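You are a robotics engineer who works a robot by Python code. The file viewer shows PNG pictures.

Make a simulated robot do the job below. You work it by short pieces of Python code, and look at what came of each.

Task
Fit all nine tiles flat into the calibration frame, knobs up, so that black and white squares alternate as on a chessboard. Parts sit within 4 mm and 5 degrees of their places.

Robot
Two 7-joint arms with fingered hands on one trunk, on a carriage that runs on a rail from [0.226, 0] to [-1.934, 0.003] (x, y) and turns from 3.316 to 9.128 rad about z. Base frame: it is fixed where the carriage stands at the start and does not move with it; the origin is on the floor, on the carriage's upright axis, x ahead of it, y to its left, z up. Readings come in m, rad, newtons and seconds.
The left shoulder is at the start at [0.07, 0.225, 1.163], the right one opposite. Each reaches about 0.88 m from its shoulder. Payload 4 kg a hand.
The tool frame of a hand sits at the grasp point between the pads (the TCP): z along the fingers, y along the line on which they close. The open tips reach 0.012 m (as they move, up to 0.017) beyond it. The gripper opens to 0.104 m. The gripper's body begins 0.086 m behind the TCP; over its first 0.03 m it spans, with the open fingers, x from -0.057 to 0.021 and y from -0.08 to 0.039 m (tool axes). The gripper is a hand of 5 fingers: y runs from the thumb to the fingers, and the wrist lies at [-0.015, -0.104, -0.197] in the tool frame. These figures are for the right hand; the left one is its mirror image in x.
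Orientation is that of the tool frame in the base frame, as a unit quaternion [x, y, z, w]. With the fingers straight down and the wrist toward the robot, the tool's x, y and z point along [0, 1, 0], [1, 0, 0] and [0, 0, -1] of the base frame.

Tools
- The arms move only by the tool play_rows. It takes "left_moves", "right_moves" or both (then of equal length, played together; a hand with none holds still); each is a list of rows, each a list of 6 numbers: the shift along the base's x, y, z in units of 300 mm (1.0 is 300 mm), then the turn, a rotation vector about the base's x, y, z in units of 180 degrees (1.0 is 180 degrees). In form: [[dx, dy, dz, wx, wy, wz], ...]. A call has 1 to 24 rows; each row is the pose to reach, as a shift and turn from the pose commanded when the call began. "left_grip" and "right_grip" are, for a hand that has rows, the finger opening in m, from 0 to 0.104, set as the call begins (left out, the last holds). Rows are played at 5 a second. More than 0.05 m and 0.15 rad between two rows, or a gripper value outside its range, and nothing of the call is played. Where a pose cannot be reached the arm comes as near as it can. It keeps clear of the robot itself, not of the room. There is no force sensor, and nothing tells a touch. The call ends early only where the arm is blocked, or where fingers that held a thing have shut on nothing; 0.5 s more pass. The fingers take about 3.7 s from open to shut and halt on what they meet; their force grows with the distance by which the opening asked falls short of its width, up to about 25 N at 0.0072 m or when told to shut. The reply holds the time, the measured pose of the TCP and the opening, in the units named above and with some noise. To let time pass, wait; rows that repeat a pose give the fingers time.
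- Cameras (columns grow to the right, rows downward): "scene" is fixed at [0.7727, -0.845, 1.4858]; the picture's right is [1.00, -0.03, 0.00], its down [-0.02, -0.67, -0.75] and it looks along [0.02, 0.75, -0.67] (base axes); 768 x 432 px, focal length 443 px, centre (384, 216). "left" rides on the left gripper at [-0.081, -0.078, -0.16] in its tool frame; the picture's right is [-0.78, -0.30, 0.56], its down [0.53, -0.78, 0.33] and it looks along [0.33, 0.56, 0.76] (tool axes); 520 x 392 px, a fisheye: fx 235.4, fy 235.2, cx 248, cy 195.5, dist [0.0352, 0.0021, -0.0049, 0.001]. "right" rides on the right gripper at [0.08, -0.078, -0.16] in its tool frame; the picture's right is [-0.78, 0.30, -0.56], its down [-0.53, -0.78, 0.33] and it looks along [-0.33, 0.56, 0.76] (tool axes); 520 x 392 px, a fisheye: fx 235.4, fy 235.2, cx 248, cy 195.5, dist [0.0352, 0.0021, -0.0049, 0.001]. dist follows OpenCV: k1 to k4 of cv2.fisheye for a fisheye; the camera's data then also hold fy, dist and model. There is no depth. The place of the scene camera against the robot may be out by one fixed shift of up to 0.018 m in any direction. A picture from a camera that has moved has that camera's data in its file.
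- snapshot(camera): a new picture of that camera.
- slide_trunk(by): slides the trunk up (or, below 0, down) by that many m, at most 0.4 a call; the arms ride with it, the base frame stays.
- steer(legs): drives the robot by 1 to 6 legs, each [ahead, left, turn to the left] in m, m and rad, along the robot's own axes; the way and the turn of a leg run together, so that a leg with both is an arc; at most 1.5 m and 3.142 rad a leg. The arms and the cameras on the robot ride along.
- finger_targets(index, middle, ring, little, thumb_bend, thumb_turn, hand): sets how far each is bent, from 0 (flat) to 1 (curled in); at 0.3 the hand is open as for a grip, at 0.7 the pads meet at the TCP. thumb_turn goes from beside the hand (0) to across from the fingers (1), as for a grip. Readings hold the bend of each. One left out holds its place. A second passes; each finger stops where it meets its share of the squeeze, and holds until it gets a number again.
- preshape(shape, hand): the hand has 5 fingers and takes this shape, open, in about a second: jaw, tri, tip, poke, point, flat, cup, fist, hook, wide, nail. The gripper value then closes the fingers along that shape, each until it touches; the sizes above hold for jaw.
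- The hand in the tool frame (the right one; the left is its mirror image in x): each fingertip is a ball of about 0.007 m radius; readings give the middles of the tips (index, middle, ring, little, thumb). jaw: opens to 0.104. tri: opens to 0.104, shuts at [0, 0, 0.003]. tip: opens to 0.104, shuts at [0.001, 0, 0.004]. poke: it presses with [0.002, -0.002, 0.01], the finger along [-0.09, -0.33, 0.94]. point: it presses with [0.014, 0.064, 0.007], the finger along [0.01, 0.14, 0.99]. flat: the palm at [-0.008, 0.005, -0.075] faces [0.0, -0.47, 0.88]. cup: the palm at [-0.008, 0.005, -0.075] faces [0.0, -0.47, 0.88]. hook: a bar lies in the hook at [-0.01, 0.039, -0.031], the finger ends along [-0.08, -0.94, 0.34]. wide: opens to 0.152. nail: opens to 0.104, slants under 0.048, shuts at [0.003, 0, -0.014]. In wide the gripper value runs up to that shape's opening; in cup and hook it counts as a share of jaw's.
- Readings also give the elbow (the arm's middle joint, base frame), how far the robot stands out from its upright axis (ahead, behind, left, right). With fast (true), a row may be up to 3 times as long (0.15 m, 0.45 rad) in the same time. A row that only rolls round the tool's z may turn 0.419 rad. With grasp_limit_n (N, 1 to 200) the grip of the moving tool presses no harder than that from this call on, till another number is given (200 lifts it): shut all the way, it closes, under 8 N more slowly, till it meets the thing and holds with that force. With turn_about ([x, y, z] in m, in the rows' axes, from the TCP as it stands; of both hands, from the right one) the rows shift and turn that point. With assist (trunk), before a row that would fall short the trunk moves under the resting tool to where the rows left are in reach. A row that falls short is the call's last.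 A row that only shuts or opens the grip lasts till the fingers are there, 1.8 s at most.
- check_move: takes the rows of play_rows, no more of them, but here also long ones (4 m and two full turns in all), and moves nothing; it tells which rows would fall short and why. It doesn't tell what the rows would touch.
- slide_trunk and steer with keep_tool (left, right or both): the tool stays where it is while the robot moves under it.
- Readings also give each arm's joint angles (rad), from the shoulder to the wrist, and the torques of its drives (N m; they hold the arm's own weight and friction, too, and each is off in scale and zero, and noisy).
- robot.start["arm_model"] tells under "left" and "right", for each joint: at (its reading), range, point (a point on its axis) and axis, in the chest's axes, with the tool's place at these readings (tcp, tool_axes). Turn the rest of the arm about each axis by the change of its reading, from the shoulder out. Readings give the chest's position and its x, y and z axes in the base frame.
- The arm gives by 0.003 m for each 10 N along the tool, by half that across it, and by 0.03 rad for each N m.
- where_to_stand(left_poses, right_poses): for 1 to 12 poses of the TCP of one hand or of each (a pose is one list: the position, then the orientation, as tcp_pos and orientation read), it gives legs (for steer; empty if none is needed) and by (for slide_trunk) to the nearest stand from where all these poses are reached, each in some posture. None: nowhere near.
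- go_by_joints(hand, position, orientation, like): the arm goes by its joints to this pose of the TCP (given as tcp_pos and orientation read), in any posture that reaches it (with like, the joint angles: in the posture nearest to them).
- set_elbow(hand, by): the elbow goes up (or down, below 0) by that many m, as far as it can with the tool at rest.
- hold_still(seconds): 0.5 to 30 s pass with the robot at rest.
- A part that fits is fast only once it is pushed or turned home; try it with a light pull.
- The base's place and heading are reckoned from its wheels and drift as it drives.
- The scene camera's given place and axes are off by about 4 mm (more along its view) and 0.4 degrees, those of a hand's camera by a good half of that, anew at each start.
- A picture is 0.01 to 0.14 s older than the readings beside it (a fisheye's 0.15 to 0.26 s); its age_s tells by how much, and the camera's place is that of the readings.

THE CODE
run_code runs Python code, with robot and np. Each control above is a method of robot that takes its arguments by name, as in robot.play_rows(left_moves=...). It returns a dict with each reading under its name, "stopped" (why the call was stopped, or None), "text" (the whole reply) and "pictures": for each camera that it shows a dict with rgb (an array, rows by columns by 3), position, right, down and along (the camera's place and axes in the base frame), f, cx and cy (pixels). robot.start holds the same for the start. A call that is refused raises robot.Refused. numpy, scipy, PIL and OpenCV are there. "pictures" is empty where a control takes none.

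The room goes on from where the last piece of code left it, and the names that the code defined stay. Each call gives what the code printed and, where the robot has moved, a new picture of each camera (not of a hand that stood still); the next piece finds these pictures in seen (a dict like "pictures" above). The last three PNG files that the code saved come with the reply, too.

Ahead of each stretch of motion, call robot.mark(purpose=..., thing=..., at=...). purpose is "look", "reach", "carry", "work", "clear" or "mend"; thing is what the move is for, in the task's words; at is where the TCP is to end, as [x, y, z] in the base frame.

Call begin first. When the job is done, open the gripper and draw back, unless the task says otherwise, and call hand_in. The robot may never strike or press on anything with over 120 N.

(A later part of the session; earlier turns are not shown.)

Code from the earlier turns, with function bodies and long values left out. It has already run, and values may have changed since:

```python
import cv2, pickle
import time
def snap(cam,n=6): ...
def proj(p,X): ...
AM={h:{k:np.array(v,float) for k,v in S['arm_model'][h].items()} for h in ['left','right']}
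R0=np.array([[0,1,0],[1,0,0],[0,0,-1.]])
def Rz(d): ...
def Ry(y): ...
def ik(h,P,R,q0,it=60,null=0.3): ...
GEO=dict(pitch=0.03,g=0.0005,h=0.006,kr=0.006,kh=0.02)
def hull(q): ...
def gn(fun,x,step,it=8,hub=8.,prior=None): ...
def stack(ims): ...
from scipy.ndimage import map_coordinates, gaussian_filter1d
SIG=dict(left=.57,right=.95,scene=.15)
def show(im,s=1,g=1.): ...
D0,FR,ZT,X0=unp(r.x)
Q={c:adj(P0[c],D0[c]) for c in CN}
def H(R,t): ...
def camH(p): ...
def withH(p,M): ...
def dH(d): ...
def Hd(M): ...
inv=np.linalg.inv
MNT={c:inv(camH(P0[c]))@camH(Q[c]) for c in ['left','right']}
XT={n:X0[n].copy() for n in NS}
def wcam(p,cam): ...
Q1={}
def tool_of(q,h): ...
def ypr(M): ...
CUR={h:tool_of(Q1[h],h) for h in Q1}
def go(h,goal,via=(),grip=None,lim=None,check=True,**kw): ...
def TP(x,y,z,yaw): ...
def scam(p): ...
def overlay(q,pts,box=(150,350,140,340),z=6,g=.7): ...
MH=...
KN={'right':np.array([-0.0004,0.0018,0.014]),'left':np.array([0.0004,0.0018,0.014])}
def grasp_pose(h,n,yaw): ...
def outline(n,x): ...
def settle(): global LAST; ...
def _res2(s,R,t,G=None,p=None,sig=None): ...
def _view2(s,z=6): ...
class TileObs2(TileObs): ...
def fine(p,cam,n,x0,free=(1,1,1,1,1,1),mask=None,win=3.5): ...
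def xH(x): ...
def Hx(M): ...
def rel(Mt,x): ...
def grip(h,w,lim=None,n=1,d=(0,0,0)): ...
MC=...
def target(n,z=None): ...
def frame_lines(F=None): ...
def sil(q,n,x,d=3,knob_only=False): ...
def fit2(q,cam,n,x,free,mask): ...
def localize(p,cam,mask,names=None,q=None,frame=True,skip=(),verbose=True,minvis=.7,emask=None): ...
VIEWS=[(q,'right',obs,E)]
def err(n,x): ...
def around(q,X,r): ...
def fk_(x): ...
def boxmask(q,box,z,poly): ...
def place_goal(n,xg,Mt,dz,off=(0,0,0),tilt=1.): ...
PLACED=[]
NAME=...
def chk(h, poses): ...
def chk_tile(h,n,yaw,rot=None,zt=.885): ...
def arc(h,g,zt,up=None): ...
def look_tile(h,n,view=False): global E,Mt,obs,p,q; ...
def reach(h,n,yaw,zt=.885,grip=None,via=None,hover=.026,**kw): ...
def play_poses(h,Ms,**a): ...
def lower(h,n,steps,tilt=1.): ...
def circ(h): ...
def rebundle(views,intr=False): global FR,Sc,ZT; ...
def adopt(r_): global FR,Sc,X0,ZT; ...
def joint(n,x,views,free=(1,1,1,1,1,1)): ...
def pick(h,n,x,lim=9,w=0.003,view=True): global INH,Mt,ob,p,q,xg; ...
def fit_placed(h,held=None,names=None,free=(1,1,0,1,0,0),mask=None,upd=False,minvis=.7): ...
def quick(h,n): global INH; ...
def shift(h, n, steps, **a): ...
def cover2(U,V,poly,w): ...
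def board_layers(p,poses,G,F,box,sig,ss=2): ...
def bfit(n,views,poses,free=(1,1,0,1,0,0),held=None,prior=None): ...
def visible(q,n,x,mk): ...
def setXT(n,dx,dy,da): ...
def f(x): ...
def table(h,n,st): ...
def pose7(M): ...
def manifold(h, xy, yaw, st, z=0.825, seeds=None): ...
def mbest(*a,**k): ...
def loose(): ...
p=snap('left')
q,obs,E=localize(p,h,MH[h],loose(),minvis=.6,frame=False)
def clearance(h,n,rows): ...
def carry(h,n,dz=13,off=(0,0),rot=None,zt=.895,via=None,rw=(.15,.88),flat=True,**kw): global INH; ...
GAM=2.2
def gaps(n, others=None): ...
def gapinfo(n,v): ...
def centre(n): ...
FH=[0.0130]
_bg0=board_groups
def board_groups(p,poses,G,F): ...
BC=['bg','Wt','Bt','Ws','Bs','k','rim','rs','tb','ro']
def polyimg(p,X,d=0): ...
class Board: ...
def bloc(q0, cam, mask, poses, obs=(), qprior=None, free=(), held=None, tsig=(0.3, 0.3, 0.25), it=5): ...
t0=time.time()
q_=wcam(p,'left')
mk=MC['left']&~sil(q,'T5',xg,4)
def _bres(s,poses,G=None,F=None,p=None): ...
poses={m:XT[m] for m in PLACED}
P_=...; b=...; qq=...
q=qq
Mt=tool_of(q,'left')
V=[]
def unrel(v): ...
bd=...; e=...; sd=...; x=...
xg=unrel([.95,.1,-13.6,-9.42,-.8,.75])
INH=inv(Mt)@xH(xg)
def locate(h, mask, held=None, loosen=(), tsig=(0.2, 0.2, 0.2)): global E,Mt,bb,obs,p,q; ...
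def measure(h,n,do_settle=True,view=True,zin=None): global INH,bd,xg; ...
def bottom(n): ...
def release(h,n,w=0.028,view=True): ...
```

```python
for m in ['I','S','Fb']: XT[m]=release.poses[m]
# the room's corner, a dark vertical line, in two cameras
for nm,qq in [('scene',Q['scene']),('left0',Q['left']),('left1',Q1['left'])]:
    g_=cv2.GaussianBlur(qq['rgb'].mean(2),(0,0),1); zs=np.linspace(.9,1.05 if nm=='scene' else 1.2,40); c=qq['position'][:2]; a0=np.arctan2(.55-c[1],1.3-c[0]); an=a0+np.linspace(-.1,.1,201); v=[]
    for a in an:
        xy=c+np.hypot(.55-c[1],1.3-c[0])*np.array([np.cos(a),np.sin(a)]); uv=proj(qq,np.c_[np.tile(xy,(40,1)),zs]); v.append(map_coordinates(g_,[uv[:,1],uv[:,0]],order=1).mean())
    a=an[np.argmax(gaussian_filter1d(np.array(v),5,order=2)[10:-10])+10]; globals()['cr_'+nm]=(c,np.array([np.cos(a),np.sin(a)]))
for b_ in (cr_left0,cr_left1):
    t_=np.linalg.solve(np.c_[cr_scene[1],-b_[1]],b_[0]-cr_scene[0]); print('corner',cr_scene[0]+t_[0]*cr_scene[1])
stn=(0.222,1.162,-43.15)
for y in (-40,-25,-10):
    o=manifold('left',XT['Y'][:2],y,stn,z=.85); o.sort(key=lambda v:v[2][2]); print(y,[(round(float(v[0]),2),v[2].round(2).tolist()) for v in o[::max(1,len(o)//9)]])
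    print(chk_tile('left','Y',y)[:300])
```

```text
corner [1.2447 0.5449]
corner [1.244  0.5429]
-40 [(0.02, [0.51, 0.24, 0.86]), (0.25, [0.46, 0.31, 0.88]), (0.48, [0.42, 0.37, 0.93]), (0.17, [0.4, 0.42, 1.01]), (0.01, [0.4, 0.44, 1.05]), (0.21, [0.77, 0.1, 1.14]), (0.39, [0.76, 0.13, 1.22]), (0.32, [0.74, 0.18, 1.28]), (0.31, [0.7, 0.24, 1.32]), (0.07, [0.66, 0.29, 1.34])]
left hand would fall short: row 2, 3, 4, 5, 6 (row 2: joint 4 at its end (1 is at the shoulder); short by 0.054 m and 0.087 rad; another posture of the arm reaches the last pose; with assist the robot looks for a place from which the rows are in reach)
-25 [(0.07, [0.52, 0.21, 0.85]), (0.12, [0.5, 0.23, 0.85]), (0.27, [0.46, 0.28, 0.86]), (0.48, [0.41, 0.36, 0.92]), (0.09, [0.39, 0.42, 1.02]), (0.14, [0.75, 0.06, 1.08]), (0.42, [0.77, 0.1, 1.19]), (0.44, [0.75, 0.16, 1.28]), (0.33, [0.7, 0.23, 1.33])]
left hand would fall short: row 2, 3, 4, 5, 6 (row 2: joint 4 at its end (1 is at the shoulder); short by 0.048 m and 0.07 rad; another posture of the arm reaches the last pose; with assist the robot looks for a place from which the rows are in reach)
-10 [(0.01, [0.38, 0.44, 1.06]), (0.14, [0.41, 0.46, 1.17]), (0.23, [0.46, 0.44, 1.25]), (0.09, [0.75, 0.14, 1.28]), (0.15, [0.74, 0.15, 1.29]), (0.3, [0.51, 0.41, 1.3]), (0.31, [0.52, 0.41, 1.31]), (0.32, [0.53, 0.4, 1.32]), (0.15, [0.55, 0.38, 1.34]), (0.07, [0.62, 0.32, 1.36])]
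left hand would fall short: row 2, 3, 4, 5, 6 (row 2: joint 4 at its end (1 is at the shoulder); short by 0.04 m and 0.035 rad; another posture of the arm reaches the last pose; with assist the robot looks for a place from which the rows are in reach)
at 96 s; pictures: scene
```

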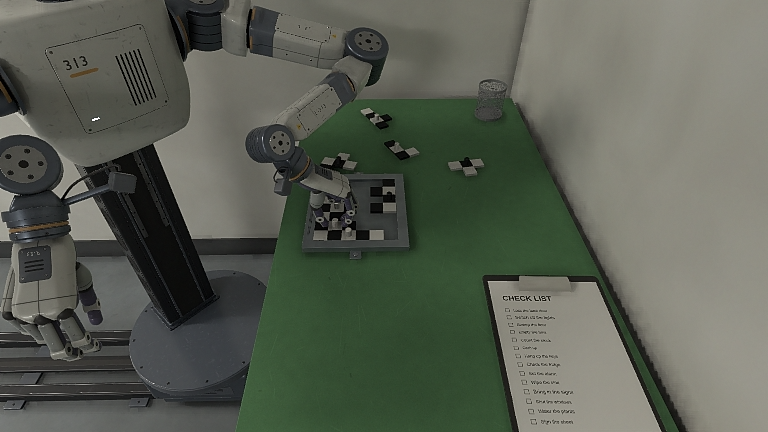

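```python
def simpath(h,q0,wps,stn,null=.05):
    Rc=Rz(stn[2]); c=np.array([stn[0],0,stn[1]]); qv=np.array(q0); lo,hi=AM[h]['range'].T
    for (na,a),(nb,b) in zip(wps[:-1],wps[1:]):
        a=np.array(a,float); b=np.array(b,float); N=int(max(np.linalg.norm(b[:3]-a[:3])/.02,abs(b[3]-a[3])/5))+1; mg=9; ey=0; ez=9; em=0; jm=0
        for s in np.linspace(0,1,N+1)[1:]:
            w=a+(b-a)*s; qv,e,m_,pt=ik(h,Rc.T@(w[:3]-c),Rc.T@Ry(w[3]),qv,10,null); el=Rc@pt[3]+c
            if m_<mg: mg=m_; jm=np.argmin(np.minimum(qv-lo,hi-qv))+1
            ey=max(ey,el[1]); ez=min(ez,el[2]); em=max(em,e)
        print('   ->%-8s margin %.2f (j%d) err %.3f elbow ymax %.3f zmin %.2f'%(nb,mg,jm,em,ey,ez),qv.round(2))
def W_(n,y,t=False): return (n+('put' if t else ''),[*(target(n) if t else XT[n])[:2],.85,y])
for zc in (1.162,1.24,1.29):
    print(zc); simpath('left',LAST['left_joint angles'],[W_('T5',9,1),('via',[.82,.09,.88,-8]),W_('Y',-25),W_('Y',-144,1),W_('L',-195),W_('L',-43,1),W_('T4',30),W_('T4',-160,1),W_('Fa',-170),W_('Fa',-64,1)],(0.222,zc,-43.15))
```

```text
1.162
   ->via      margin 0.11 (j4) err 0.000 elbow ymax 0.404 zmin 1.10 [ 1.34  1.82 -1.69  2.31  0.7  -1.07  1.4 ]
   ->Y        margin 0.20 (j4) err 0.000 elbow ymax 0.441 zmin 1.18 [ 0.6   2.24 -1.72  1.98  1.11  0.17  0.66]
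   ->Yput     margin 0.26 (j2) err 0.000 elbow ymax 0.389 zmin 1.32 [-0.71  2.31 -0.18  1.92 -0.04  0.76  0.79]
   ->L        margin 0.27 (j2) err 0.000 elbow ymax 0.207 zmin 1.28 [-0.85  2.2  -0.14  1.43 -0.58  1.35  0.13]
   ->Lput     margin 0.21 (j1) err 0.000 elbow ymax 0.231 zmin 1.27 [-0.94  2.35  0.3   2.03  0.58 -0.54  1.84]
   ->T4       margin 0.22 (j1) err 0.000 elbow ymax 0.215 zmin 1.26 [-0.93  2.15  0.16  1.5   1.23 -0.85  1.93]
   ->T4put    margin 0.11 (j2) err 0.000 elbow ymax 0.280 zmin 1.26 [-0.93  2.46  0.07  1.69 -0.07  0.96  0.74]
   ->Fa       margin 0.14 (j2) err 0.000 elbow ymax 0.230 zmin 1.31 [-0.55  2.24 -0.38  2.02 -0.41  0.91  0.58]
   ->Faput    margin 0.32 (j1) err 0.000 elbow ymax 0.247 zmin 1.29 [-0.83  2.21  0.18  2.18  0.39 -0.39  1.61]
1.24
   ->via      margin 0.23 (j4) err 0.000 elbow ymax 0.381 zmin 1.14 [ 1.17  1.7  -1.81  2.21  0.43 -0.94  1.65]
   ->Y        margin 0.31 (j4) err 0.000 elbow ymax 0.438 zmin 1.25 [ 1.12  2.13 -2.09  1.87  0.1   0.01  1.45]
   ->Yput     margin 0.45 (j2) err 0.000 elbow ymax 0.437 zmin 1.18 [ 0.69  1.39 -1.18  1.81 -1.12  1.08  1.5 ]
   ->L        margin 0.26 (j6) err 0.000 elbow ymax 0.319 zmin 1.18 [ 0.8   1.33 -1.2   1.32 -1.37  1.75  0.43]
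   ->Lput     margin 0.03 (j7) err 0.089 elbow ymax 0.315 zmin 0.91 [ 0.14  0.14  0.17  1.92 -2.83  1.43  2.97]
   ->T4       margin 0.03 (j5) err 0.342 elbow ymax 0.103 zmin 0.91 [ 0.52 -0.03  0.87  1.78 -2.83  1.26  2.97]
   ->T4put    margin 0.03 (j5) err 0.311 elbow ymax 0.228 zmin 0.93 [ 0.32  0.74 -0.22  1.58 -1.71  1.89  1.44]
   ->Fa       margin 0.13 (j6) err 0.000 elbow ymax 0.366 zmin 1.01 [-0.39  1.16  0.09  1.91 -1.45  1.66  1.18]
   ->Faput    margin 0.03 (j7) err 0.002 elbow ymax 0.364 zmin 0.94 [-0.05  0.46  0.05  2.06 -2.52  1.34  2.97]
1.29
   ->via      margin 0.34 (j6) err 0.000 elbow ymax 0.361 zmin 1.17 [ 1.08  1.6  -1.87  2.11  0.28 -0.89  1.81]
   ->Y        margin 0.23 (j3) err 0.000 elbow ymax 0.443 zmin 1.29 [ 1.38  2.08 -2.34  1.76 -0.54 -0.01  2.02]
   ->Yput     margin 0.22 (j3) err 0.000 elbow ymax 0.443 zmin 1.26 [ 1.37  1.29 -2.1   1.71 -0.9   0.85  1.3 ]
   ->L        margin 0.48 (j3) err 0.000 elbow ymax 0.280 zmin 1.25 [ 1.29  1.24 -2.    1.21 -1.14  1.49  0.32]
   ->Lput     margin 0.03 (j7) err 0.104 elbow ymax 0.289 zmin 0.96 [ 0.09  0.13  0.16  1.82 -2.83  1.28  2.97]
   ->T4       margin 0.03 (j5) err 0.339 elbow ymax 0.112 zmin 0.96 [ 0.58 -0.08  1.02  1.69 -2.83  1.11  2.97]
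   ->T4put    margin 0.03 (j5) err 0.310 elbow ymax 0.227 zmin 0.97 [ 0.29  0.69 -0.24  1.48 -1.8   1.83  1.33]
   ->Fa       margin 0.19 (j6) err 0.000 elbow ymax 0.354 zmin 1.05 [-0.31  1.06 -0.03  1.81 -1.56  1.64  1.11]
   ->Faput    margin 0.04 (j7) err 0.000 elbow ymax 0.352 zmin 0.99 [-0.09  0.49 -0.02  1.96 -2.53  1.17  2.97]
at 96 s; pictures: none, as the robot has not moved
```

```python
def chk_seq(wps):
    ps=[]
    for (na,a),(nb,b) in zip(wps[:-1],wps[1:]):
        a=np.array(a,float); b=np.array(b,float); N=int(abs(b[3]-a[3])/110)+1
        for s in np.linspace(0,1,N+1)[1:]: ps.append((nb,a+(b-a)*s))
    try: print('  ',[n for n,_ in ps],chk('left',[v for _,v in ps])[:260])
    except Exception as ex: print('  refused',ex)
SEQ={'A':[W_('T5',9,1),('via',[.83,.0,.88,25]),W_('L',45),W_('L',-163,1),W_('Fa',-170),W_('Fa',-64,1),W_('T4',30),W_('T4',-160,1),W_('Y',-25),W_('Y',-144,1)],
'B':[W_('T5',9,1),W_('L',-180),W_('L',-28,1),W_('T4',30),W_('T4',-160,1),W_('Fa',-170),W_('Fa',-64,1),('via',[.82,.1,.88,-45]),W_('Y',-25),W_('Y',-144,1)],
'C':[W_('T5',9,1),W_('T4',30),W_('T4',-160,1),W_('L',-190),W_('L',-38,1),W_('Fa',-170),W_('Fa',-64,1),('via',[.82,.1,.88,-45]),W_('Y',-25),W_('Y',-144,1)]}
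for k,s_ in SEQ.items():
    print(k); simpath('left',LAST['left_joint angles'],s_,stn,null=.01); chk_seq(s_[:7] if k!='B' else s_[:6])
print('Yfirst'); chk_seq([W_('T5',9,1),('via',[.82,.09,.88,-8]),W_('Y',-25),W_('Y',-144,1),W_('L',-190),W_('L',-38,1),W_('T4',30),W_('T4',-160,1)])
```

```text
A
   ->via      margin 0.11 (j6) err 0.000 elbow ymax 0.284 zmin 1.09 [ 1.36  1.32 -1.62  2.16  0.81 -1.7   2.07]
   ->L        margin 0.32 (j6) err 0.000 elbow ymax 0.377 zmin 1.14 [ 1.27  1.68 -1.69  2.15  0.8  -1.54  2.16]
   ->Lput     margin 0.28 (j4) err 0.000 elbow ymax 0.391 zmin 1.10 [ 1.29  0.89 -1.46  1.25  2.07 -1.54 -1.79]
   ->Fa       margin 0.48 (j6) err 0.000 elbow ymax 0.369 zmin 1.10 [ 1.13  1.65 -1.52  2.02  2.06 -1.42 -1.98]
   ->Faput    margin 0.33 (j4) err 0.000 elbow ymax 0.368 zmin 1.12 [ 1.13  1.36 -1.48  2.18  0.89 -0.8   0.69]
   ->T4       margin 0.34 (j4) err 0.000 elbow ymax 0.326 zmin 1.12 [ 1.14  1.32 -1.38  1.5   0.82 -1.31  1.62]
   ->T4put    margin 0.59 (j6) err 0.000 elbow ymax 0.358 zmin 1.11 [ 1.16  1.22 -1.4   1.69  2.06 -1.42 -1.68]
   ->Y        margin 0.29 (j2) err 0.000 elbow ymax 0.432 zmin 1.12 [ 0.89  2.27 -1.81  1.98  2.55 -0.1  -0.89]
   ->Yput     margin 0.29 (j2) err 0.000 elbow ymax 0.436 zmin 1.15 [ 1.16  1.49 -1.49  1.92  2.1  -1.18 -1.55]
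   ['via', 'L', 'Lput', 'Lput', 'Fa', 'Faput', 'T4'] every row is in reach
B
   ->L        margin 0.11 (j4) err 0.000 elbow ymax 0.383 zmin 1.10 [ 1.43  1.46 -1.77  1.39  2.01 -1.76 -2.49]
   ->Lput     margin 0.28 (j6) err 0.000 elbow ymax 0.345 zmin 1.13 [ 1.36  1.14 -1.69  2.05  0.69 -1.16  1.42]
   ->T4       margin 0.47 (j4) err 0.000 elbow ymax 0.290 zmin 1.13 [ 1.35  1.33 -1.64  1.5   0.86 -1.27  1.66]
   ->T4put    margin 0.65 (j6) err 0.000 elbow ymax 0.358 zmin 1.13 [ 1.35  1.22 -1.63  1.69  2.12 -1.36 -1.71]
   ->Fa       margin 0.49 (j4) err 0.000 elbow ymax 0.370 zmin 1.13 [ 1.29  1.65 -1.68  2.02  2.05 -1.43 -1.98]
   ->Faput    margin 0.33 (j4) err 0.000 elbow ymax 0.369 zmin 1.13 [ 1.26  1.36 -1.63  2.18  0.88 -0.78  0.72]
   ->via      margin 0.29 (j4) err 0.000 elbow ymax 0.421 zmin 1.14 [ 1.23  1.94 -1.62  2.16  1.25 -0.57  0.35]
   ->Y        margin 0.22 (j2) err 0.000 elbow ymax 0.449 zmin 1.20 [ 1.24  2.34 -1.89  1.98  1.74 -0.32 -0.23]
   ->Yput     margin 0.22 (j2) err 0.000 elbow ymax 0.455 zmin 1.15 [ 1.59  1.49 -1.95  1.92  2.14 -1.14 -1.57]
   ['L', 'L', 'Lput', 'Lput', 'T4', 'T4put', 'T4put', 'Fa'] every row is in reach
C
   ->T4       margin 0.12 (j6) err 0.000 elbow ymax 0.290 zmin 1.09 [ 1.34  1.33 -1.63  1.5   0.86 -1.28  1.65]
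   ->T4put    margin 0.65 (j6) err 0.000 elbow ymax 0.358 zmin 1.13 [ 1.34  1.22 -1.62  1.69  2.12 -1.36 -1.71]
   ->L        margin 0.19 (j6) err 0.000 elbow ymax 0.318 zmin 1.13 [ 1.33  1.44 -1.65  1.42  1.92 -1.82 -2.6 ]
   ->Lput     margin 0.22 (j6) err 0.000 elbow ymax 0.335 zmin 1.12 [ 1.29  1.19 -1.61  2.04  0.73 -1.04  1.2 ]
   ->Fa       margin 0.42 (j4) err 0.000 elbow ymax 0.370 zmin 1.12 [ 1.31  1.65 -1.7   2.02  2.05 -1.43 -1.98]
   ->Faput    margin 0.33 (j4) err 0.000 elbow ymax 0.369 zmin 1.13 [ 1.28  1.36 -1.65  2.18  0.88 -0.77  0.72]
   ->via      margin 0.29 (j4) err 0.000 elbow ymax 0.421 zmin 1.14 [ 1.25  1.95 -1.63  2.16  1.25 -0.58  0.34]
   ->Y        margin 0.22 (j2) err 0.000 elbow ymax 0.450 zmin 1.20 [ 1.25  2.34 -1.89  1.98  1.73 -0.34 -0.22]
   ->Yput     margin 0.22 (j2) err 0.000 elbow ymax 0.455 zmin 1.15 [ 1.6   1.49 -1.96  1.92  2.14 -1.14 -1.57]
   ['T4', 'T4put', 'T4put', 'L', 'Lput', 'Lput', 'Fa', 'Fa', 'Faput'] every row is in reach
Yfirst
   ['via', 'Y', 'Yput', 'Yput', 'L', 'Lput', 'Lput', 'T4', 'T4put', 'T4put'] every row is in reach
at 96 s; pictures: scene
```

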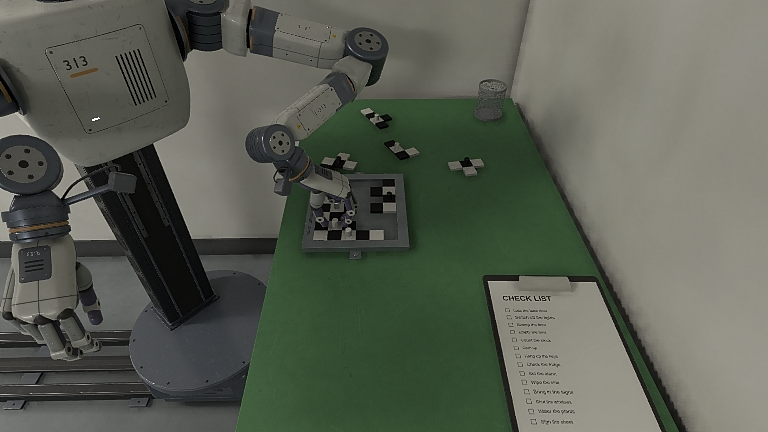

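```python
def look_tile(h,n,view=False):
    global p,q,Mt,obs,E
    settle(); p=snap(h); q=wcam(p,h)
    of=q['position'][:2]-FR[:2]; skip=[(1,s) for s,v in enumerate([of[0]-.112,of[1]-.127,-of[0]-.112,-of[1]-.127]) if v>0]
    q,obs,E=localize(p,h,MH[h],loose(),minvis=.5,skip=skip); Mt=tool_of(q,h); CUR[h]=Mt.copy(); print('tool',ypr(Mt))
    VIEWS.append((q,h,obs,E))
    x,e,sd,ob=fit2(q,h,n,XT[n],(1,1,0,1,0,0),MH[h]); print(n,'moved by',((x-XT[n])[:4]*[1e3,1e3,1e3,1]).round(2),round(e,2))
    return x,e
WB=H(np.eye(3),[0.0014,-0.002,0.0006])
A=CUR['left'][:3,3]; B=XT['Y'][:3]
via=[A+[0,0,.06],A+[0,0,.08],[.92,.0,.90],[.90,.18,.90],[B[0],B[1],.88]]
x,e=reach('left','Y',-27,via=via,rw=(.12,.95),vmax=.035)
print(LAST['stands out'])
```

```text
19 rows t 100.0 stopped None base [0.2231, -0.0011, -0.753] chest [0.2211, 0.0002, 1.1643]
  left [0.7867, 0.3231, 0.8484] [0.852, 0.524, -0.001, 0.001] w 0.0258 q [1.339, 2.367, -1.923, 1.96, 1.754, -0.398, -0.318] elbow [0.4318, 0.4523, 1.2103]
  tips [[-0.0075, 0.0197, 0.0042], [0.0088, 0.0201, 0.0035], [0.0251, -0.0072, -0.0554], [0.0366, -0.0087, -0.0618], [0.0, -0.0209, 0.0028]] bend [0.6, 0.6, 0.95, 0.96, 0.6, 1.0] tq [-8.12, 2.15, 9.77, -1.45, -0.02, 0.32, 0.05]
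left tiles [('Y', 2.9, 0.62), ('L', 3.0, 0.18), ('T4', 3.1, 0.19), ('Fa', 2.6, 0.08)] shift mm [ 0.9 -0.4  1. ] rot mrad [-4.3  1.6 -1.5]
   edges ['i0 n2 0.28', 'i1 n6 0.16', 'o0 n5 0.10']
tool [  0.789    0.3211   0.8489 -26.9755  -0.1723   0.0172]
Y moved by [-0.04  0.35  0.    0.23] 3.48
[0.523, 1.823, 0.688, 1.713]
at 101 s; pictures: scene, left
```

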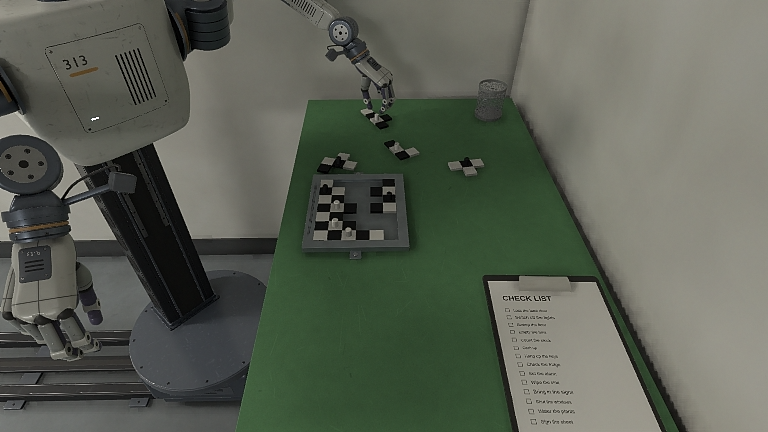

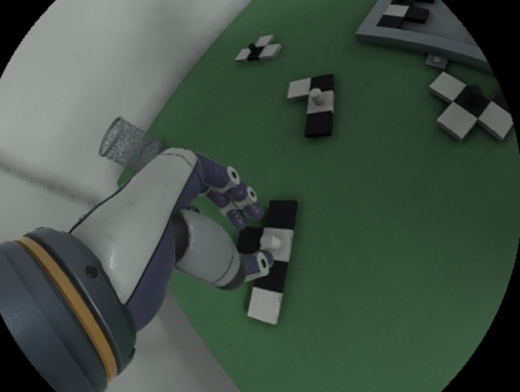

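```python
KN['left']=np.array([0.0004,0.0018,0.014])
pick('left','Y',x,lim=10,w=0.0)
```

```text
4 rows t 101.8 stopped None base [0.2231, -0.0011, -0.753] chest [0.2211, 0.0001, 1.1643]
  left [0.7852, 0.3232, 0.8241] [0.852, 0.524, -0.001, 0.001] w 0.0258 q [1.36, 2.332, -2.004, 1.934, 1.728, -0.337, -0.316] elbow [0.443, 0.4529, 1.2032]
  tips [[-0.0075, 0.0197, 0.0042], [0.0088, 0.0201, 0.0035], [0.0251, -0.0072, -0.0554], [0.0366, -0.0087, -0.0618], [0.0, -0.0209, 0.0028]] bend [0.6, 0.6, 0.95, 0.96, 0.6, 1.0] tq [-6.39, 2.84, 8.71, -1.65, 0.11, 0.38, -0.04]
t 103.5 stopped None base [0.2231, -0.0011, -0.753] chest [0.2211, 0.0001, 1.1642]
  left [0.7851, 0.3233, 0.824] [0.852, 0.524, -0.001, 0.001] w 0.0037 q [1.36, 2.332, -2.004, 1.934, 1.728, -0.337, -0.318] elbow [0.443, 0.4529, 1.2032]
  tips [[-0.0086, 0.007, 0.0043], [0.0097, 0.0117, 0.0042], [0.0251, -0.0062, -0.061], [0.0364, -0.0066, -0.066], [0.0, -0.0099, 0.0034]] bend [0.7, 0.67, 0.99, 0.99, 0.69, 1.0] tq [-6.63, 1.91, 9.25, -1.57, 0.06, 0.36, 0.01]
tips circle (array([2.44, 1.98]), np.float64(12.13))
tips circle (array([2.26, 2.67]), np.float64(11.69)) [[-0.0086, 0.007, 0.0043], [0.0097, 0.0117, 0.0042], [0.0249, -0.0056, -0.0633], [0.037, -0.0067, -0.0681], [0.0, -0.0088, 0.0034]] 0.0049
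left tiles [('L', 2.8, 0.11), ('T4', 3.1, 0.08), ('Fa', 2.6, 0.1)] shift mm [ 2.   0.3 -0.3] rot mrad [ 1.2 -0.5 -1. ]
   edges ['i0 n1 0.12', 'i1 n5 0.11', 'o0 n2 0.15', 'o1 n5 -0.08']
tool [  0.7886   0.321    0.825  -26.9604  -0.1481   0.0425] planned knob [  1.19   0.41 -15.1   55.89   0.15   0.03]
gripped [  3.27   1.47 -14.96  56.32  -1.39   0.85] 3.39 [0.1093 0.1867 0.3358]
at 104 s; pictures: scene, left, v56.png
```

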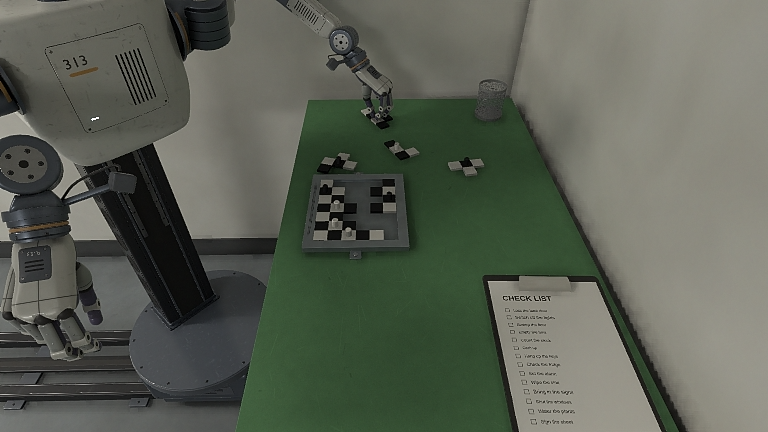

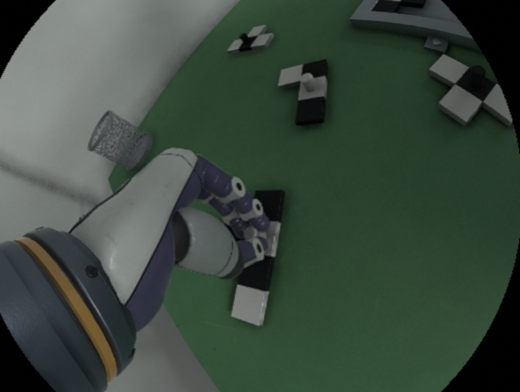

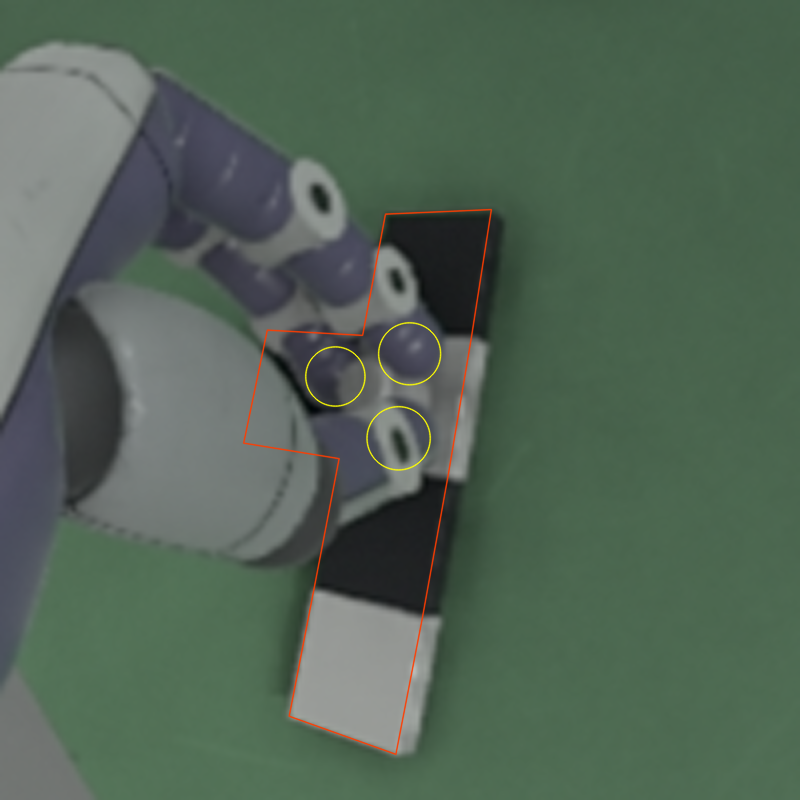

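```python
carry('left','Y',13,(-.3,0),wmax=.12)
measure('left','Y')
pS=scam(snap('scene')); show(overlay(pS,frame_lines()+[(outline('Y',xg),None)],box=around(pS,xg[:3],40),z=11))
```

```text
least distance to a knob 15.1
21 rows t 108.8 stopped None base [0.2231, -0.0011, -0.753] chest [0.2221, -0.0014, 1.1634]
  left [0.7221, 0.0137, 0.8431] [0.881, -0.473, -0.001, 0.0] w 0.0031 q [1.454, 1.485, -1.833, 1.911, 2.124, -1.162, -1.623] elbow [0.6929, 0.3297, 1.1514]
  tips [[-0.0086, 0.007, 0.0043], [0.0097, 0.0117, 0.0042], [0.0265, -0.0057, -0.0658], [0.0363, -0.0054, -0.0716], [-0.002, -0.0093, 0.0031]] bend [0.69, 0.68, 1.0, 1.0, 0.69, 1.0] tq [11.04, 1.02, 9.26, -0.91, 0.61, -0.17, 0.0]
tool [   0.7246    0.011     0.8433 -146.6024   -0.0134   -0.3134] vs readings [ 1.26  0.46  0.67 -0.04  0.04 -0.1 ] e 1.74
  placed {'U': [0.08, -0.72, -0.13], 'S': [-0.48, 0.22, 0.25]}
  tips (array([2.44, 1.98]), np.float64(12.13)) [-8.6  7.   4.3  9.7 11.7  4.2 -2.  -9.3  3.1]
  fit [  2.99   1.4  -14.89  56.85  -0.31   0.8 ] 2.16 ERR [-0.45  1.25 12.81  0.51  0.68 -0.81] depth fixed [-0.45  1.21 12.73  0.53  0.66 -0.85]
  fit [  2.99   1.4  -14.89  56.85  -0.31   0.8 ] 2.16 ERR [-0.45  1.25 12.81  0.52  0.69 -0.81] depth fixed [-0.45  1.21 12.73  0.54  0.68 -0.87]
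  gaps {'K+x': 0.71, 'S-x': 1.23, 'wall+y': -1.51, 'S-y': 1.49, 'U-y': 3.07}
at 109 s; pictures: scene, left, v57.png, v58.png
```

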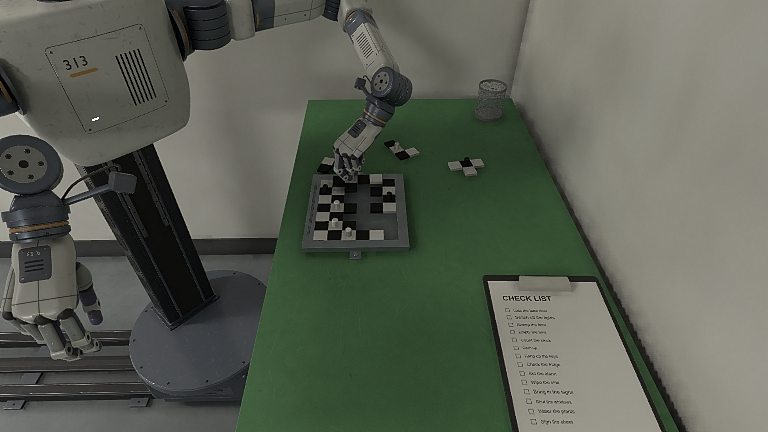

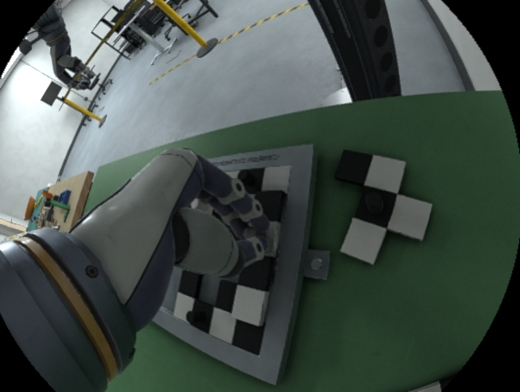

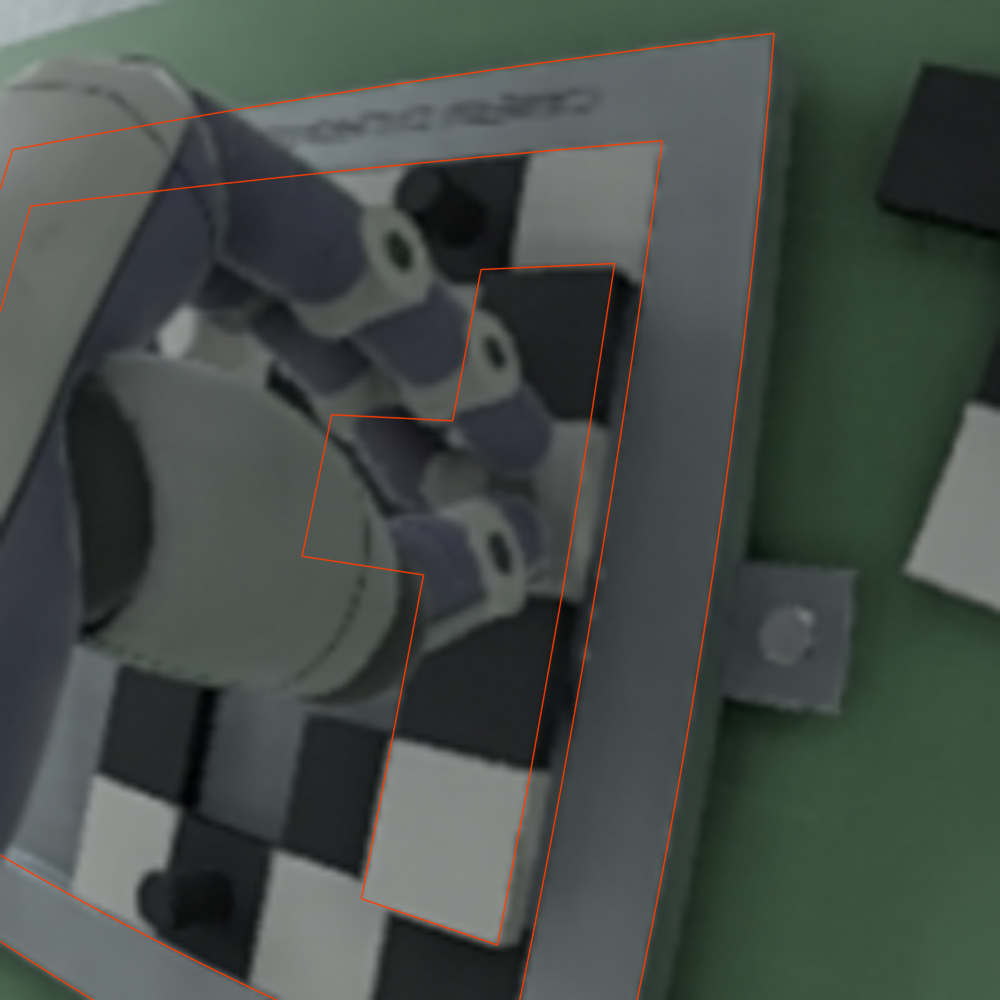

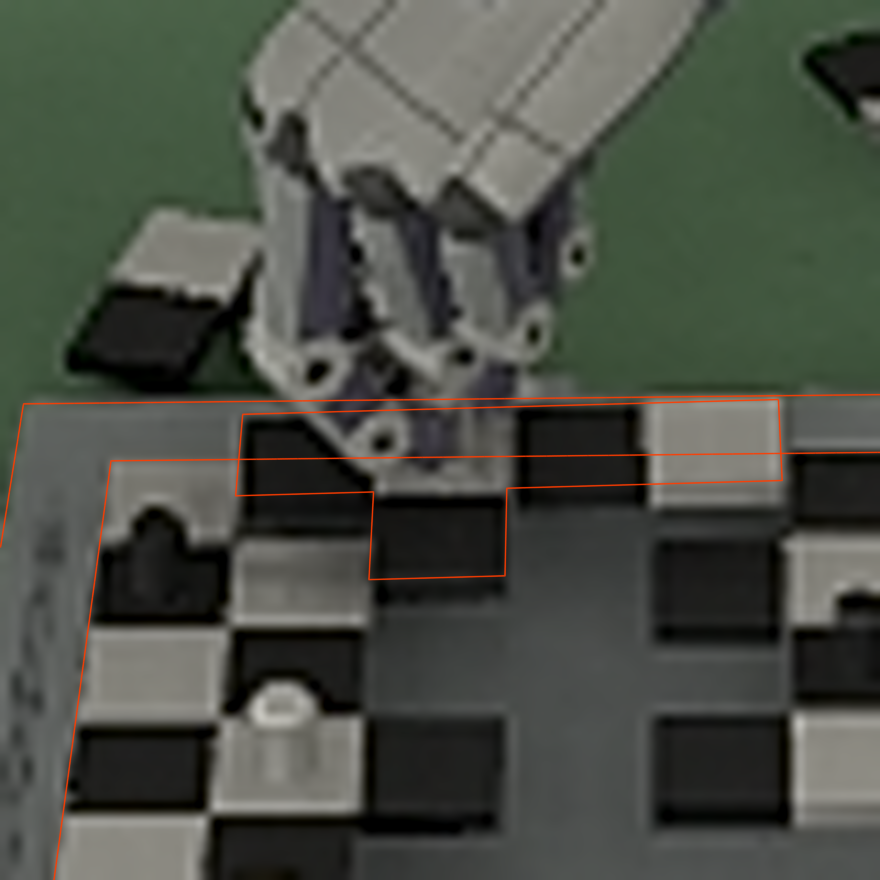

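```python
def take(n):
    for m,x in measure.poses.items():
        if m!=n: XT[m]=(XT[m]+x)/2
take('Y'); cc=centre('Y'); print(cc,gapinfo('Y',cc))
play_poses('left',[place_goal('Y',xg,Mt,dz,cc,0) for dz in (11,9)])
measure('left','Y',view=False)
```

```text
[-0.34 -0.11 -0.13] {'K+x': 0.81, 'S-x': 1.0, 'wall+y': 0.51, 'S-y': 0.44, 'U-y': 1.25}
t 109.9 stopped None base [0.2231, -0.0011, -0.753] chest [0.222, -0.0014, 1.1634]
  left [0.7207, 0.0103, 0.8389] [0.878, -0.478, -0.001, 0.0] w 0.0031 q [1.447, 1.475, -1.834, 1.906, 2.122, -1.157, -1.63] elbow [0.6942, 0.3255, 1.1525]
  tips [[-0.0086, 0.007, 0.0043], [0.0097, 0.0117, 0.0042], [0.0265, -0.0057, -0.0658], [0.0363, -0.0054, -0.0716], [-0.002, -0.0093, 0.0031]] bend [0.69, 0.68, 1.0, 1.0, 0.69, 1.0] tq [11.07, -0.14, 9.01, -1.09, 0.63, -0.16, -0.03]
tool [   0.7244    0.0087    0.84   -147.1024   -0.0137   -0.3118] vs readings [ 0.01  1.18  1.32 -0.   -0.04 -0.08] e 1.73
  placed {'U': [0.13, -0.81, -0.12], 'S': [-0.54, 0.2, 0.26]}
  tips (array([2.44, 1.98]), np.float64(12.13)) [-8.6  7.   4.3  9.7 11.7  4.2 -2.  -9.3  3.1]
  fit [  2.99   1.48 -14.89  56.74  -0.35   0.53] 2.26 ERR [-0.57 -1.06  9.51 -0.09  0.56 -0.57] depth fixed [-0.57 -1.06  9.51 -0.09  0.56 -0.57]
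  fit [  2.99   1.49 -14.89  56.74  -0.35   0.53] 2.26 ERR [-0.57 -1.07  9.51 -0.09  0.56 -0.56] depth fixed [-0.57 -1.07  9.51 -0.09  0.56 -0.56]
  gaps {'K+x': 0.98, 'S-x': 0.87, 'wall+y': 1.42, 'S-y': -0.46, 'U-y': 0.42}
at 110 s; pictures: scene, left
```

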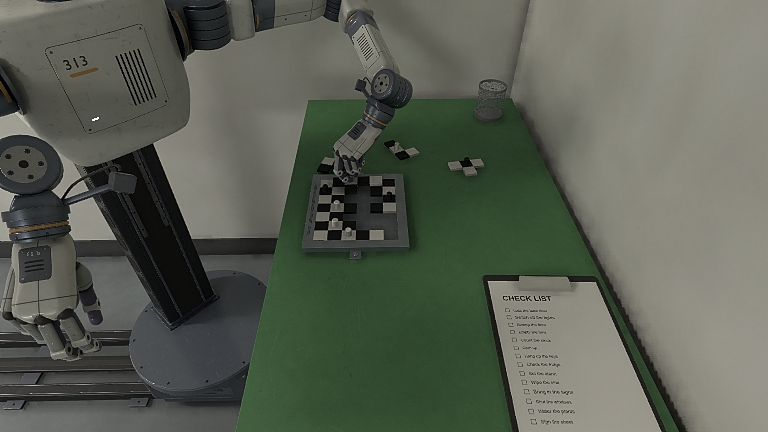

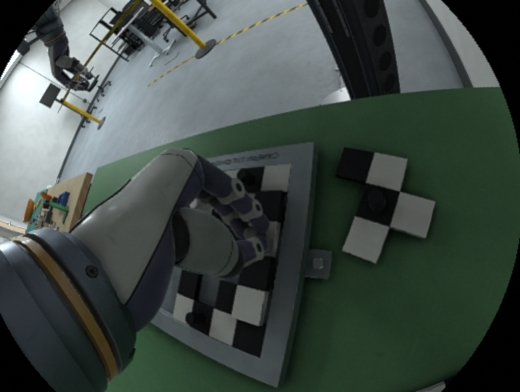

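```python
shift('left','Y',[(8.2,-.4,-.2),(6.8,-.4,-.2),(4.8,-.4,-.2)])
measure('left','Y')
```

```text
t 111.3 stopped None base [0.2231, -0.0011, -0.753] chest [0.222, -0.0014, 1.1634]
  left [0.7213, 0.0119, 0.8333] [0.878, -0.478, 0.0, 0.0] w 0.0031 q [1.435, 1.473, -1.84, 1.899, 2.122, -1.147, -1.642] elbow [0.6929, 0.3261, 1.1503]
  tips [[-0.0086, 0.007, 0.0043], [0.0097, 0.0117, 0.0042], [0.0265, -0.0057, -0.0658], [0.0363, -0.0054, -0.0716], [-0.002, -0.0093, 0.0031]] bend [0.69, 0.68, 1.0, 1.0, 0.69, 1.0] tq [11.06, 0.09, 9.04, -1.12, 0.6, -0.23, -0.03]
tool [   0.7245    0.0103    0.8349 -147.1011   -0.0846   -0.3105] vs readings [ 1.02  0.24  0.94 -0.04 -0.06 -0.09] e 1.74
  placed {'U': [0.11, -0.79, -0.11], 'S': [-0.51, 0.2, 0.23]}
  tips (array([2.25, 1.91]), np.float64(11.99)) [-8.6  7.   4.3  9.3 11.6  2.4 -2.  -9.3  3.1]
  fit [  2.84   0.99 -14.49  56.72  -0.09   1.25] 2.44 ERR [-0.57  1.02  4.83 -0.11  0.67 -1.31] depth fixed [-0.55  0.89  4.43 -0.13  0.6  -1.44]
  fit [  2.84   0.99 -14.49  56.72  -0.09   1.25] 2.44 ERR [-0.57  1.02  4.83 -0.11  0.67 -1.31] depth fixed [-0.55  0.89  4.43 -0.14  0.58 -1.42]
  gaps {'K+x': 0.88, 'S-x': 0.94, 'wall+y': -0.69, 'S-y': 1.64, 'U-y': 2.48}
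at 112 s; pictures: scene, left, v59.png
```

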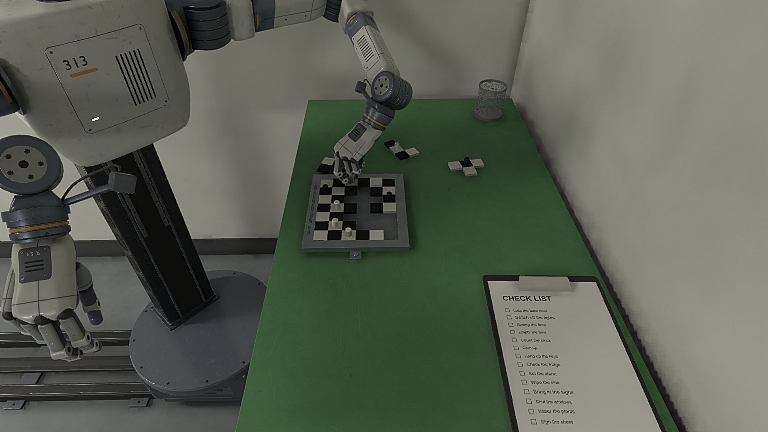

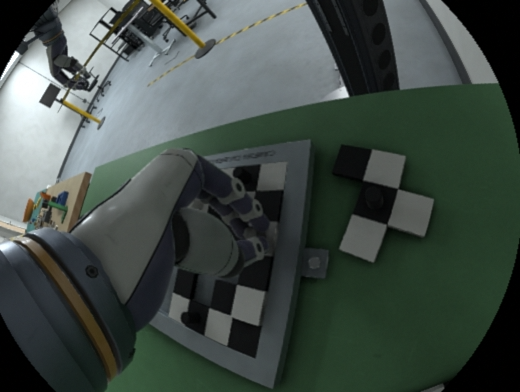

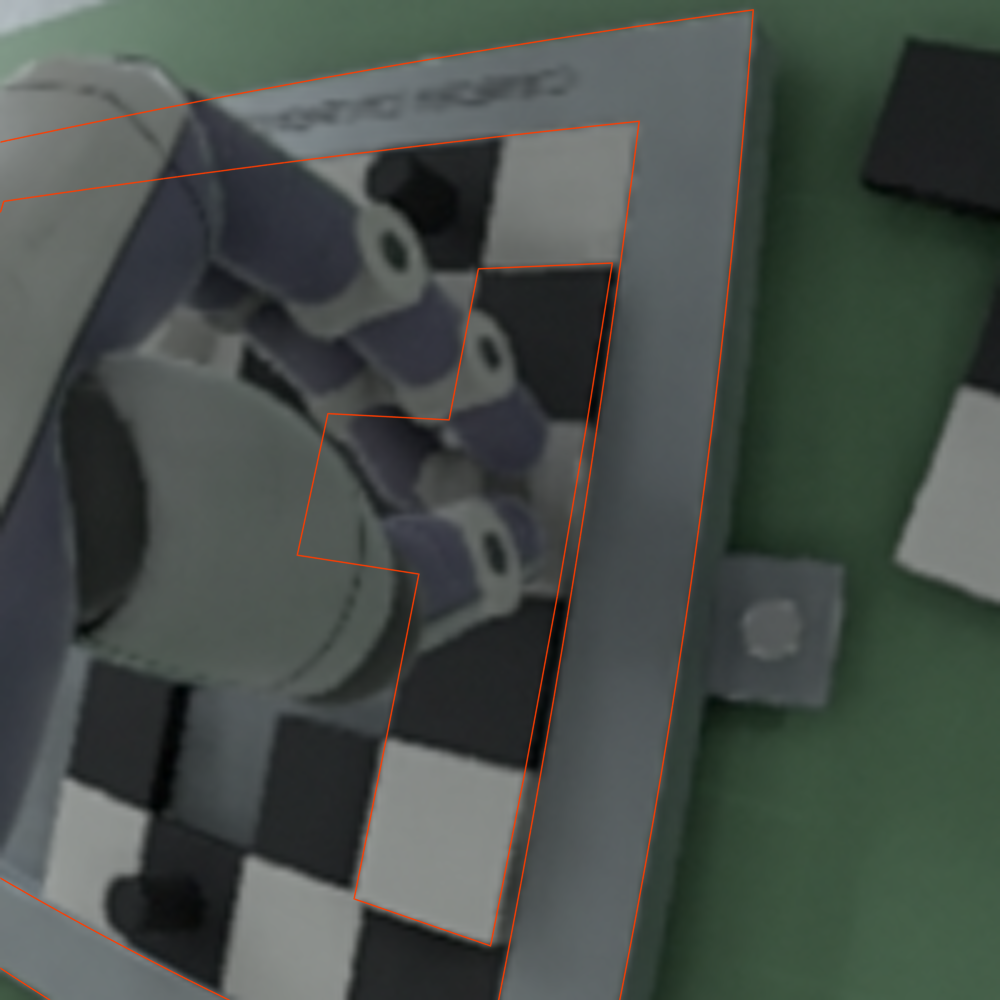

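```python
shift('left','Y',[(3.8,-.5,.6),(1.8,-.5,.6)])
measure('left','Y')
```

```text
t 112.6 stopped None base [0.2231, -0.0011, -0.753] chest [0.222, -0.0014, 1.1634]
  left [0.7206, 0.0124, 0.8315] [0.878, -0.478, -0.001, 0.0] w 0.0028 q [1.429, 1.47, -1.841, 1.895, 2.121, -1.14, -1.646] elbow [0.6935, 0.3252, 1.1527]
  tips [[-0.0086, 0.007, 0.0043], [0.0096, 0.0094, 0.0032], [0.0265, -0.0057, -0.0658], [0.0363, -0.0054, -0.0716], [-0.002, -0.0093, 0.0031]] bend [0.7, 0.68, 1.0, 1.0, 0.69, 1.0] tq [11.21, 0.23, 9.06, -1.12, 0.68, -0.19, -0.03]
tool [   0.7246    0.0097    0.8324 -147.1081   -0.1091   -0.2874] vs readings [ 1.58  0.41  1.59  0.06 -0.16 -0.19] e 1.63
  placed {'U': [0.16, -0.81, -0.17], 'S': [-0.43, 0.18, 0.23]}
  tips (array([1.38, 1.55]), np.float64(11.37)) [-8.6  7.   4.3  9.6  9.4  3.2 -2.  -9.3  3.1]
  fit [  2.67   0.64 -13.93  56.37  -0.76  -0.71] 2.72 ERR [-0.6   0.82  2.82 -0.47  0.14  0.72] depth fixed [-0.45  0.57  2.27 -0.67 -0.09  0.86]
  fit [  2.67   0.64 -13.93  56.37  -0.76  -0.71] 2.72 ERR [-0.6   0.82  2.82 -0.47  0.14  0.72] depth fixed [-0.45  0.57  2.27 -0.66 -0.1   0.85]
  gaps {'K+x': 1.07, 'S-x': 0.38, 'wall+y': -0.71, 'S-y': 1.47, 'U-y': 1.75}
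at 113 s; pictures: scene, v60.png
```

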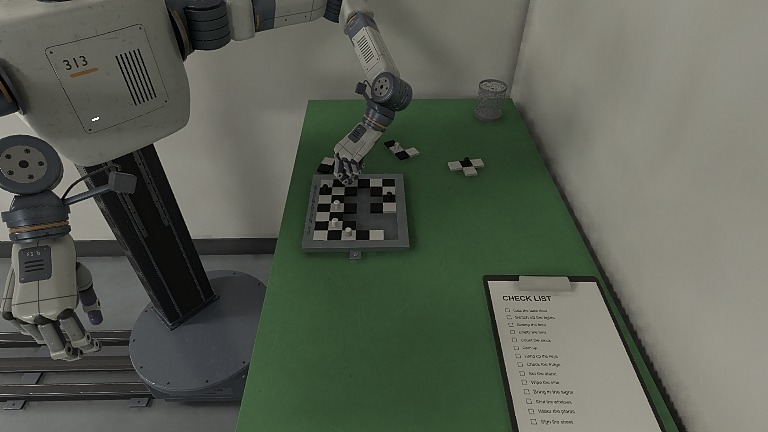

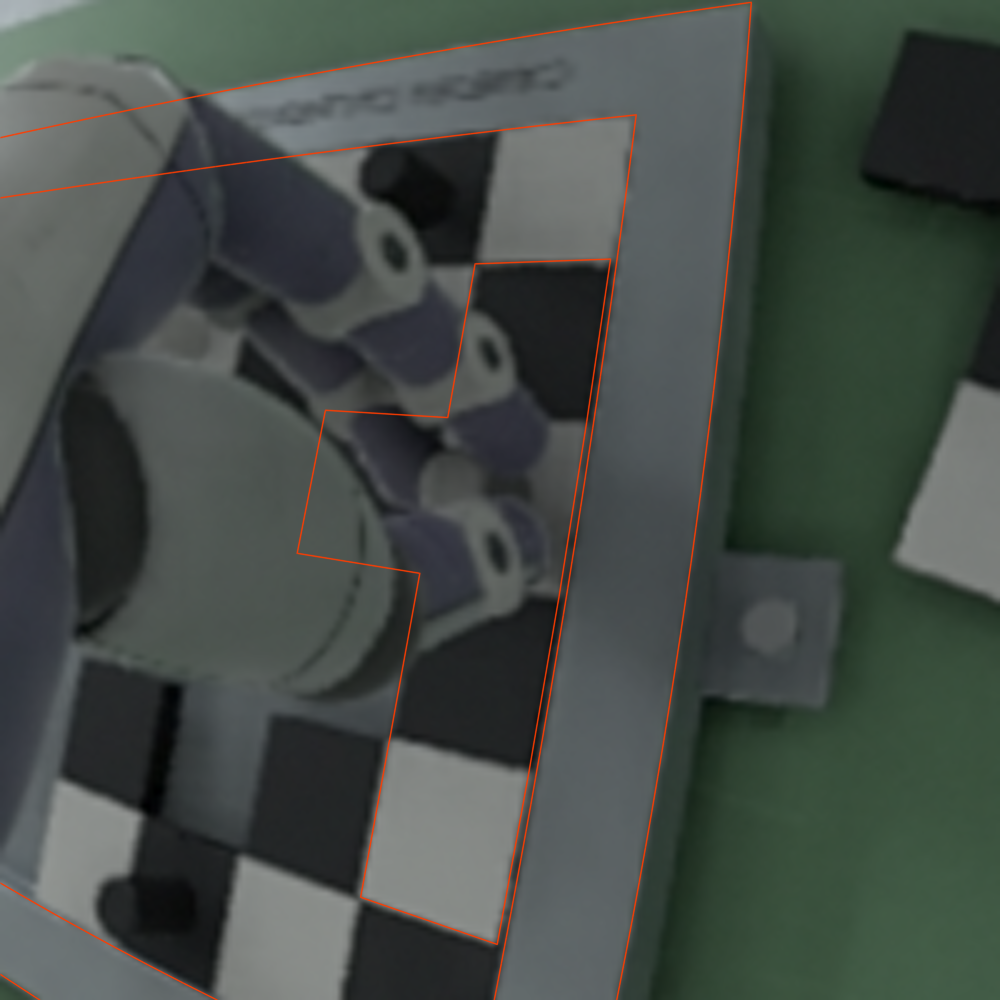

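```python
shift('left','Y',[(0.6,-.4,.7)])
release('left','Y',w=0.026)
for y in (-200,-190,-180,-170): print('L',y,chk_tile('left','L',y,rot=152)[:200])
```

```text
t 113.5 stopped None base [0.2231, -0.0011, -0.753] chest [0.2219, -0.0014, 1.1635]
  left [0.7231, 0.0111, 0.8292] [0.878, -0.478, -0.001, 0.0] w 0.0029 q [1.428, 1.466, -1.841, 1.89, 2.122, -1.138, -1.649] elbow [0.6967, 0.3254, 1.149]
  tips [[-0.0086, 0.007, 0.0043], [0.0096, 0.0094, 0.0032], [0.0265, -0.0057, -0.0658], [0.0363, -0.0054, -0.0716], [-0.002, -0.0093, 0.0031]] bend [0.7, 0.68, 1.0, 1.0, 0.69, 1.0] tq [10.7, 0.36, 8.62, -1.23, 0.51, -0.12, -0.06]
t 115.0 stopped None base [0.2231, -0.0011, -0.753] chest [0.2219, -0.0014, 1.1634]
  left [0.7232, 0.0112, 0.8287] [0.878, -0.478, 0.0, 0.0] w 0.0267 q [1.426, 1.466, -1.843, 1.89, 2.122, -1.136, -1.651] elbow [0.6967, 0.3254, 1.149]
  tips [[-0.0091, 0.0198, 0.0041], [0.0089, 0.0212, 0.0033], [0.0249, -0.0062, -0.0571], [0.037, -0.0079, -0.0634], [-0.0001, -0.0218, 0.0027]] bend [0.6, 0.6, 0.96, 0.97, 0.6, 1.0] tq [11.87, 0.66, 9.11, -0.99, 0.61, -0.23, -0.01]
tool [   0.7255    0.0097    0.8303 -147.1144   -0.1465   -0.2829] vs readings [ 0.09  1.14  1.08 -0.08 -0.11 -0.08] e 1.90
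  placed {'U': [0.01, -0.83, -0.2], 'S': [-0.6, 0.21, 0.37], 'Y': [0.65, 0.01, -0.34]}
free fit [ 0.63 -0.    0.03 -0.4   0.08  0.11] 2.79
L -200 every row is in reach
L -190 every row is in reach
L -180 every row is in reach
L -170 every row is in reach
at 115 s; pictures: scene, left, v61.png
```

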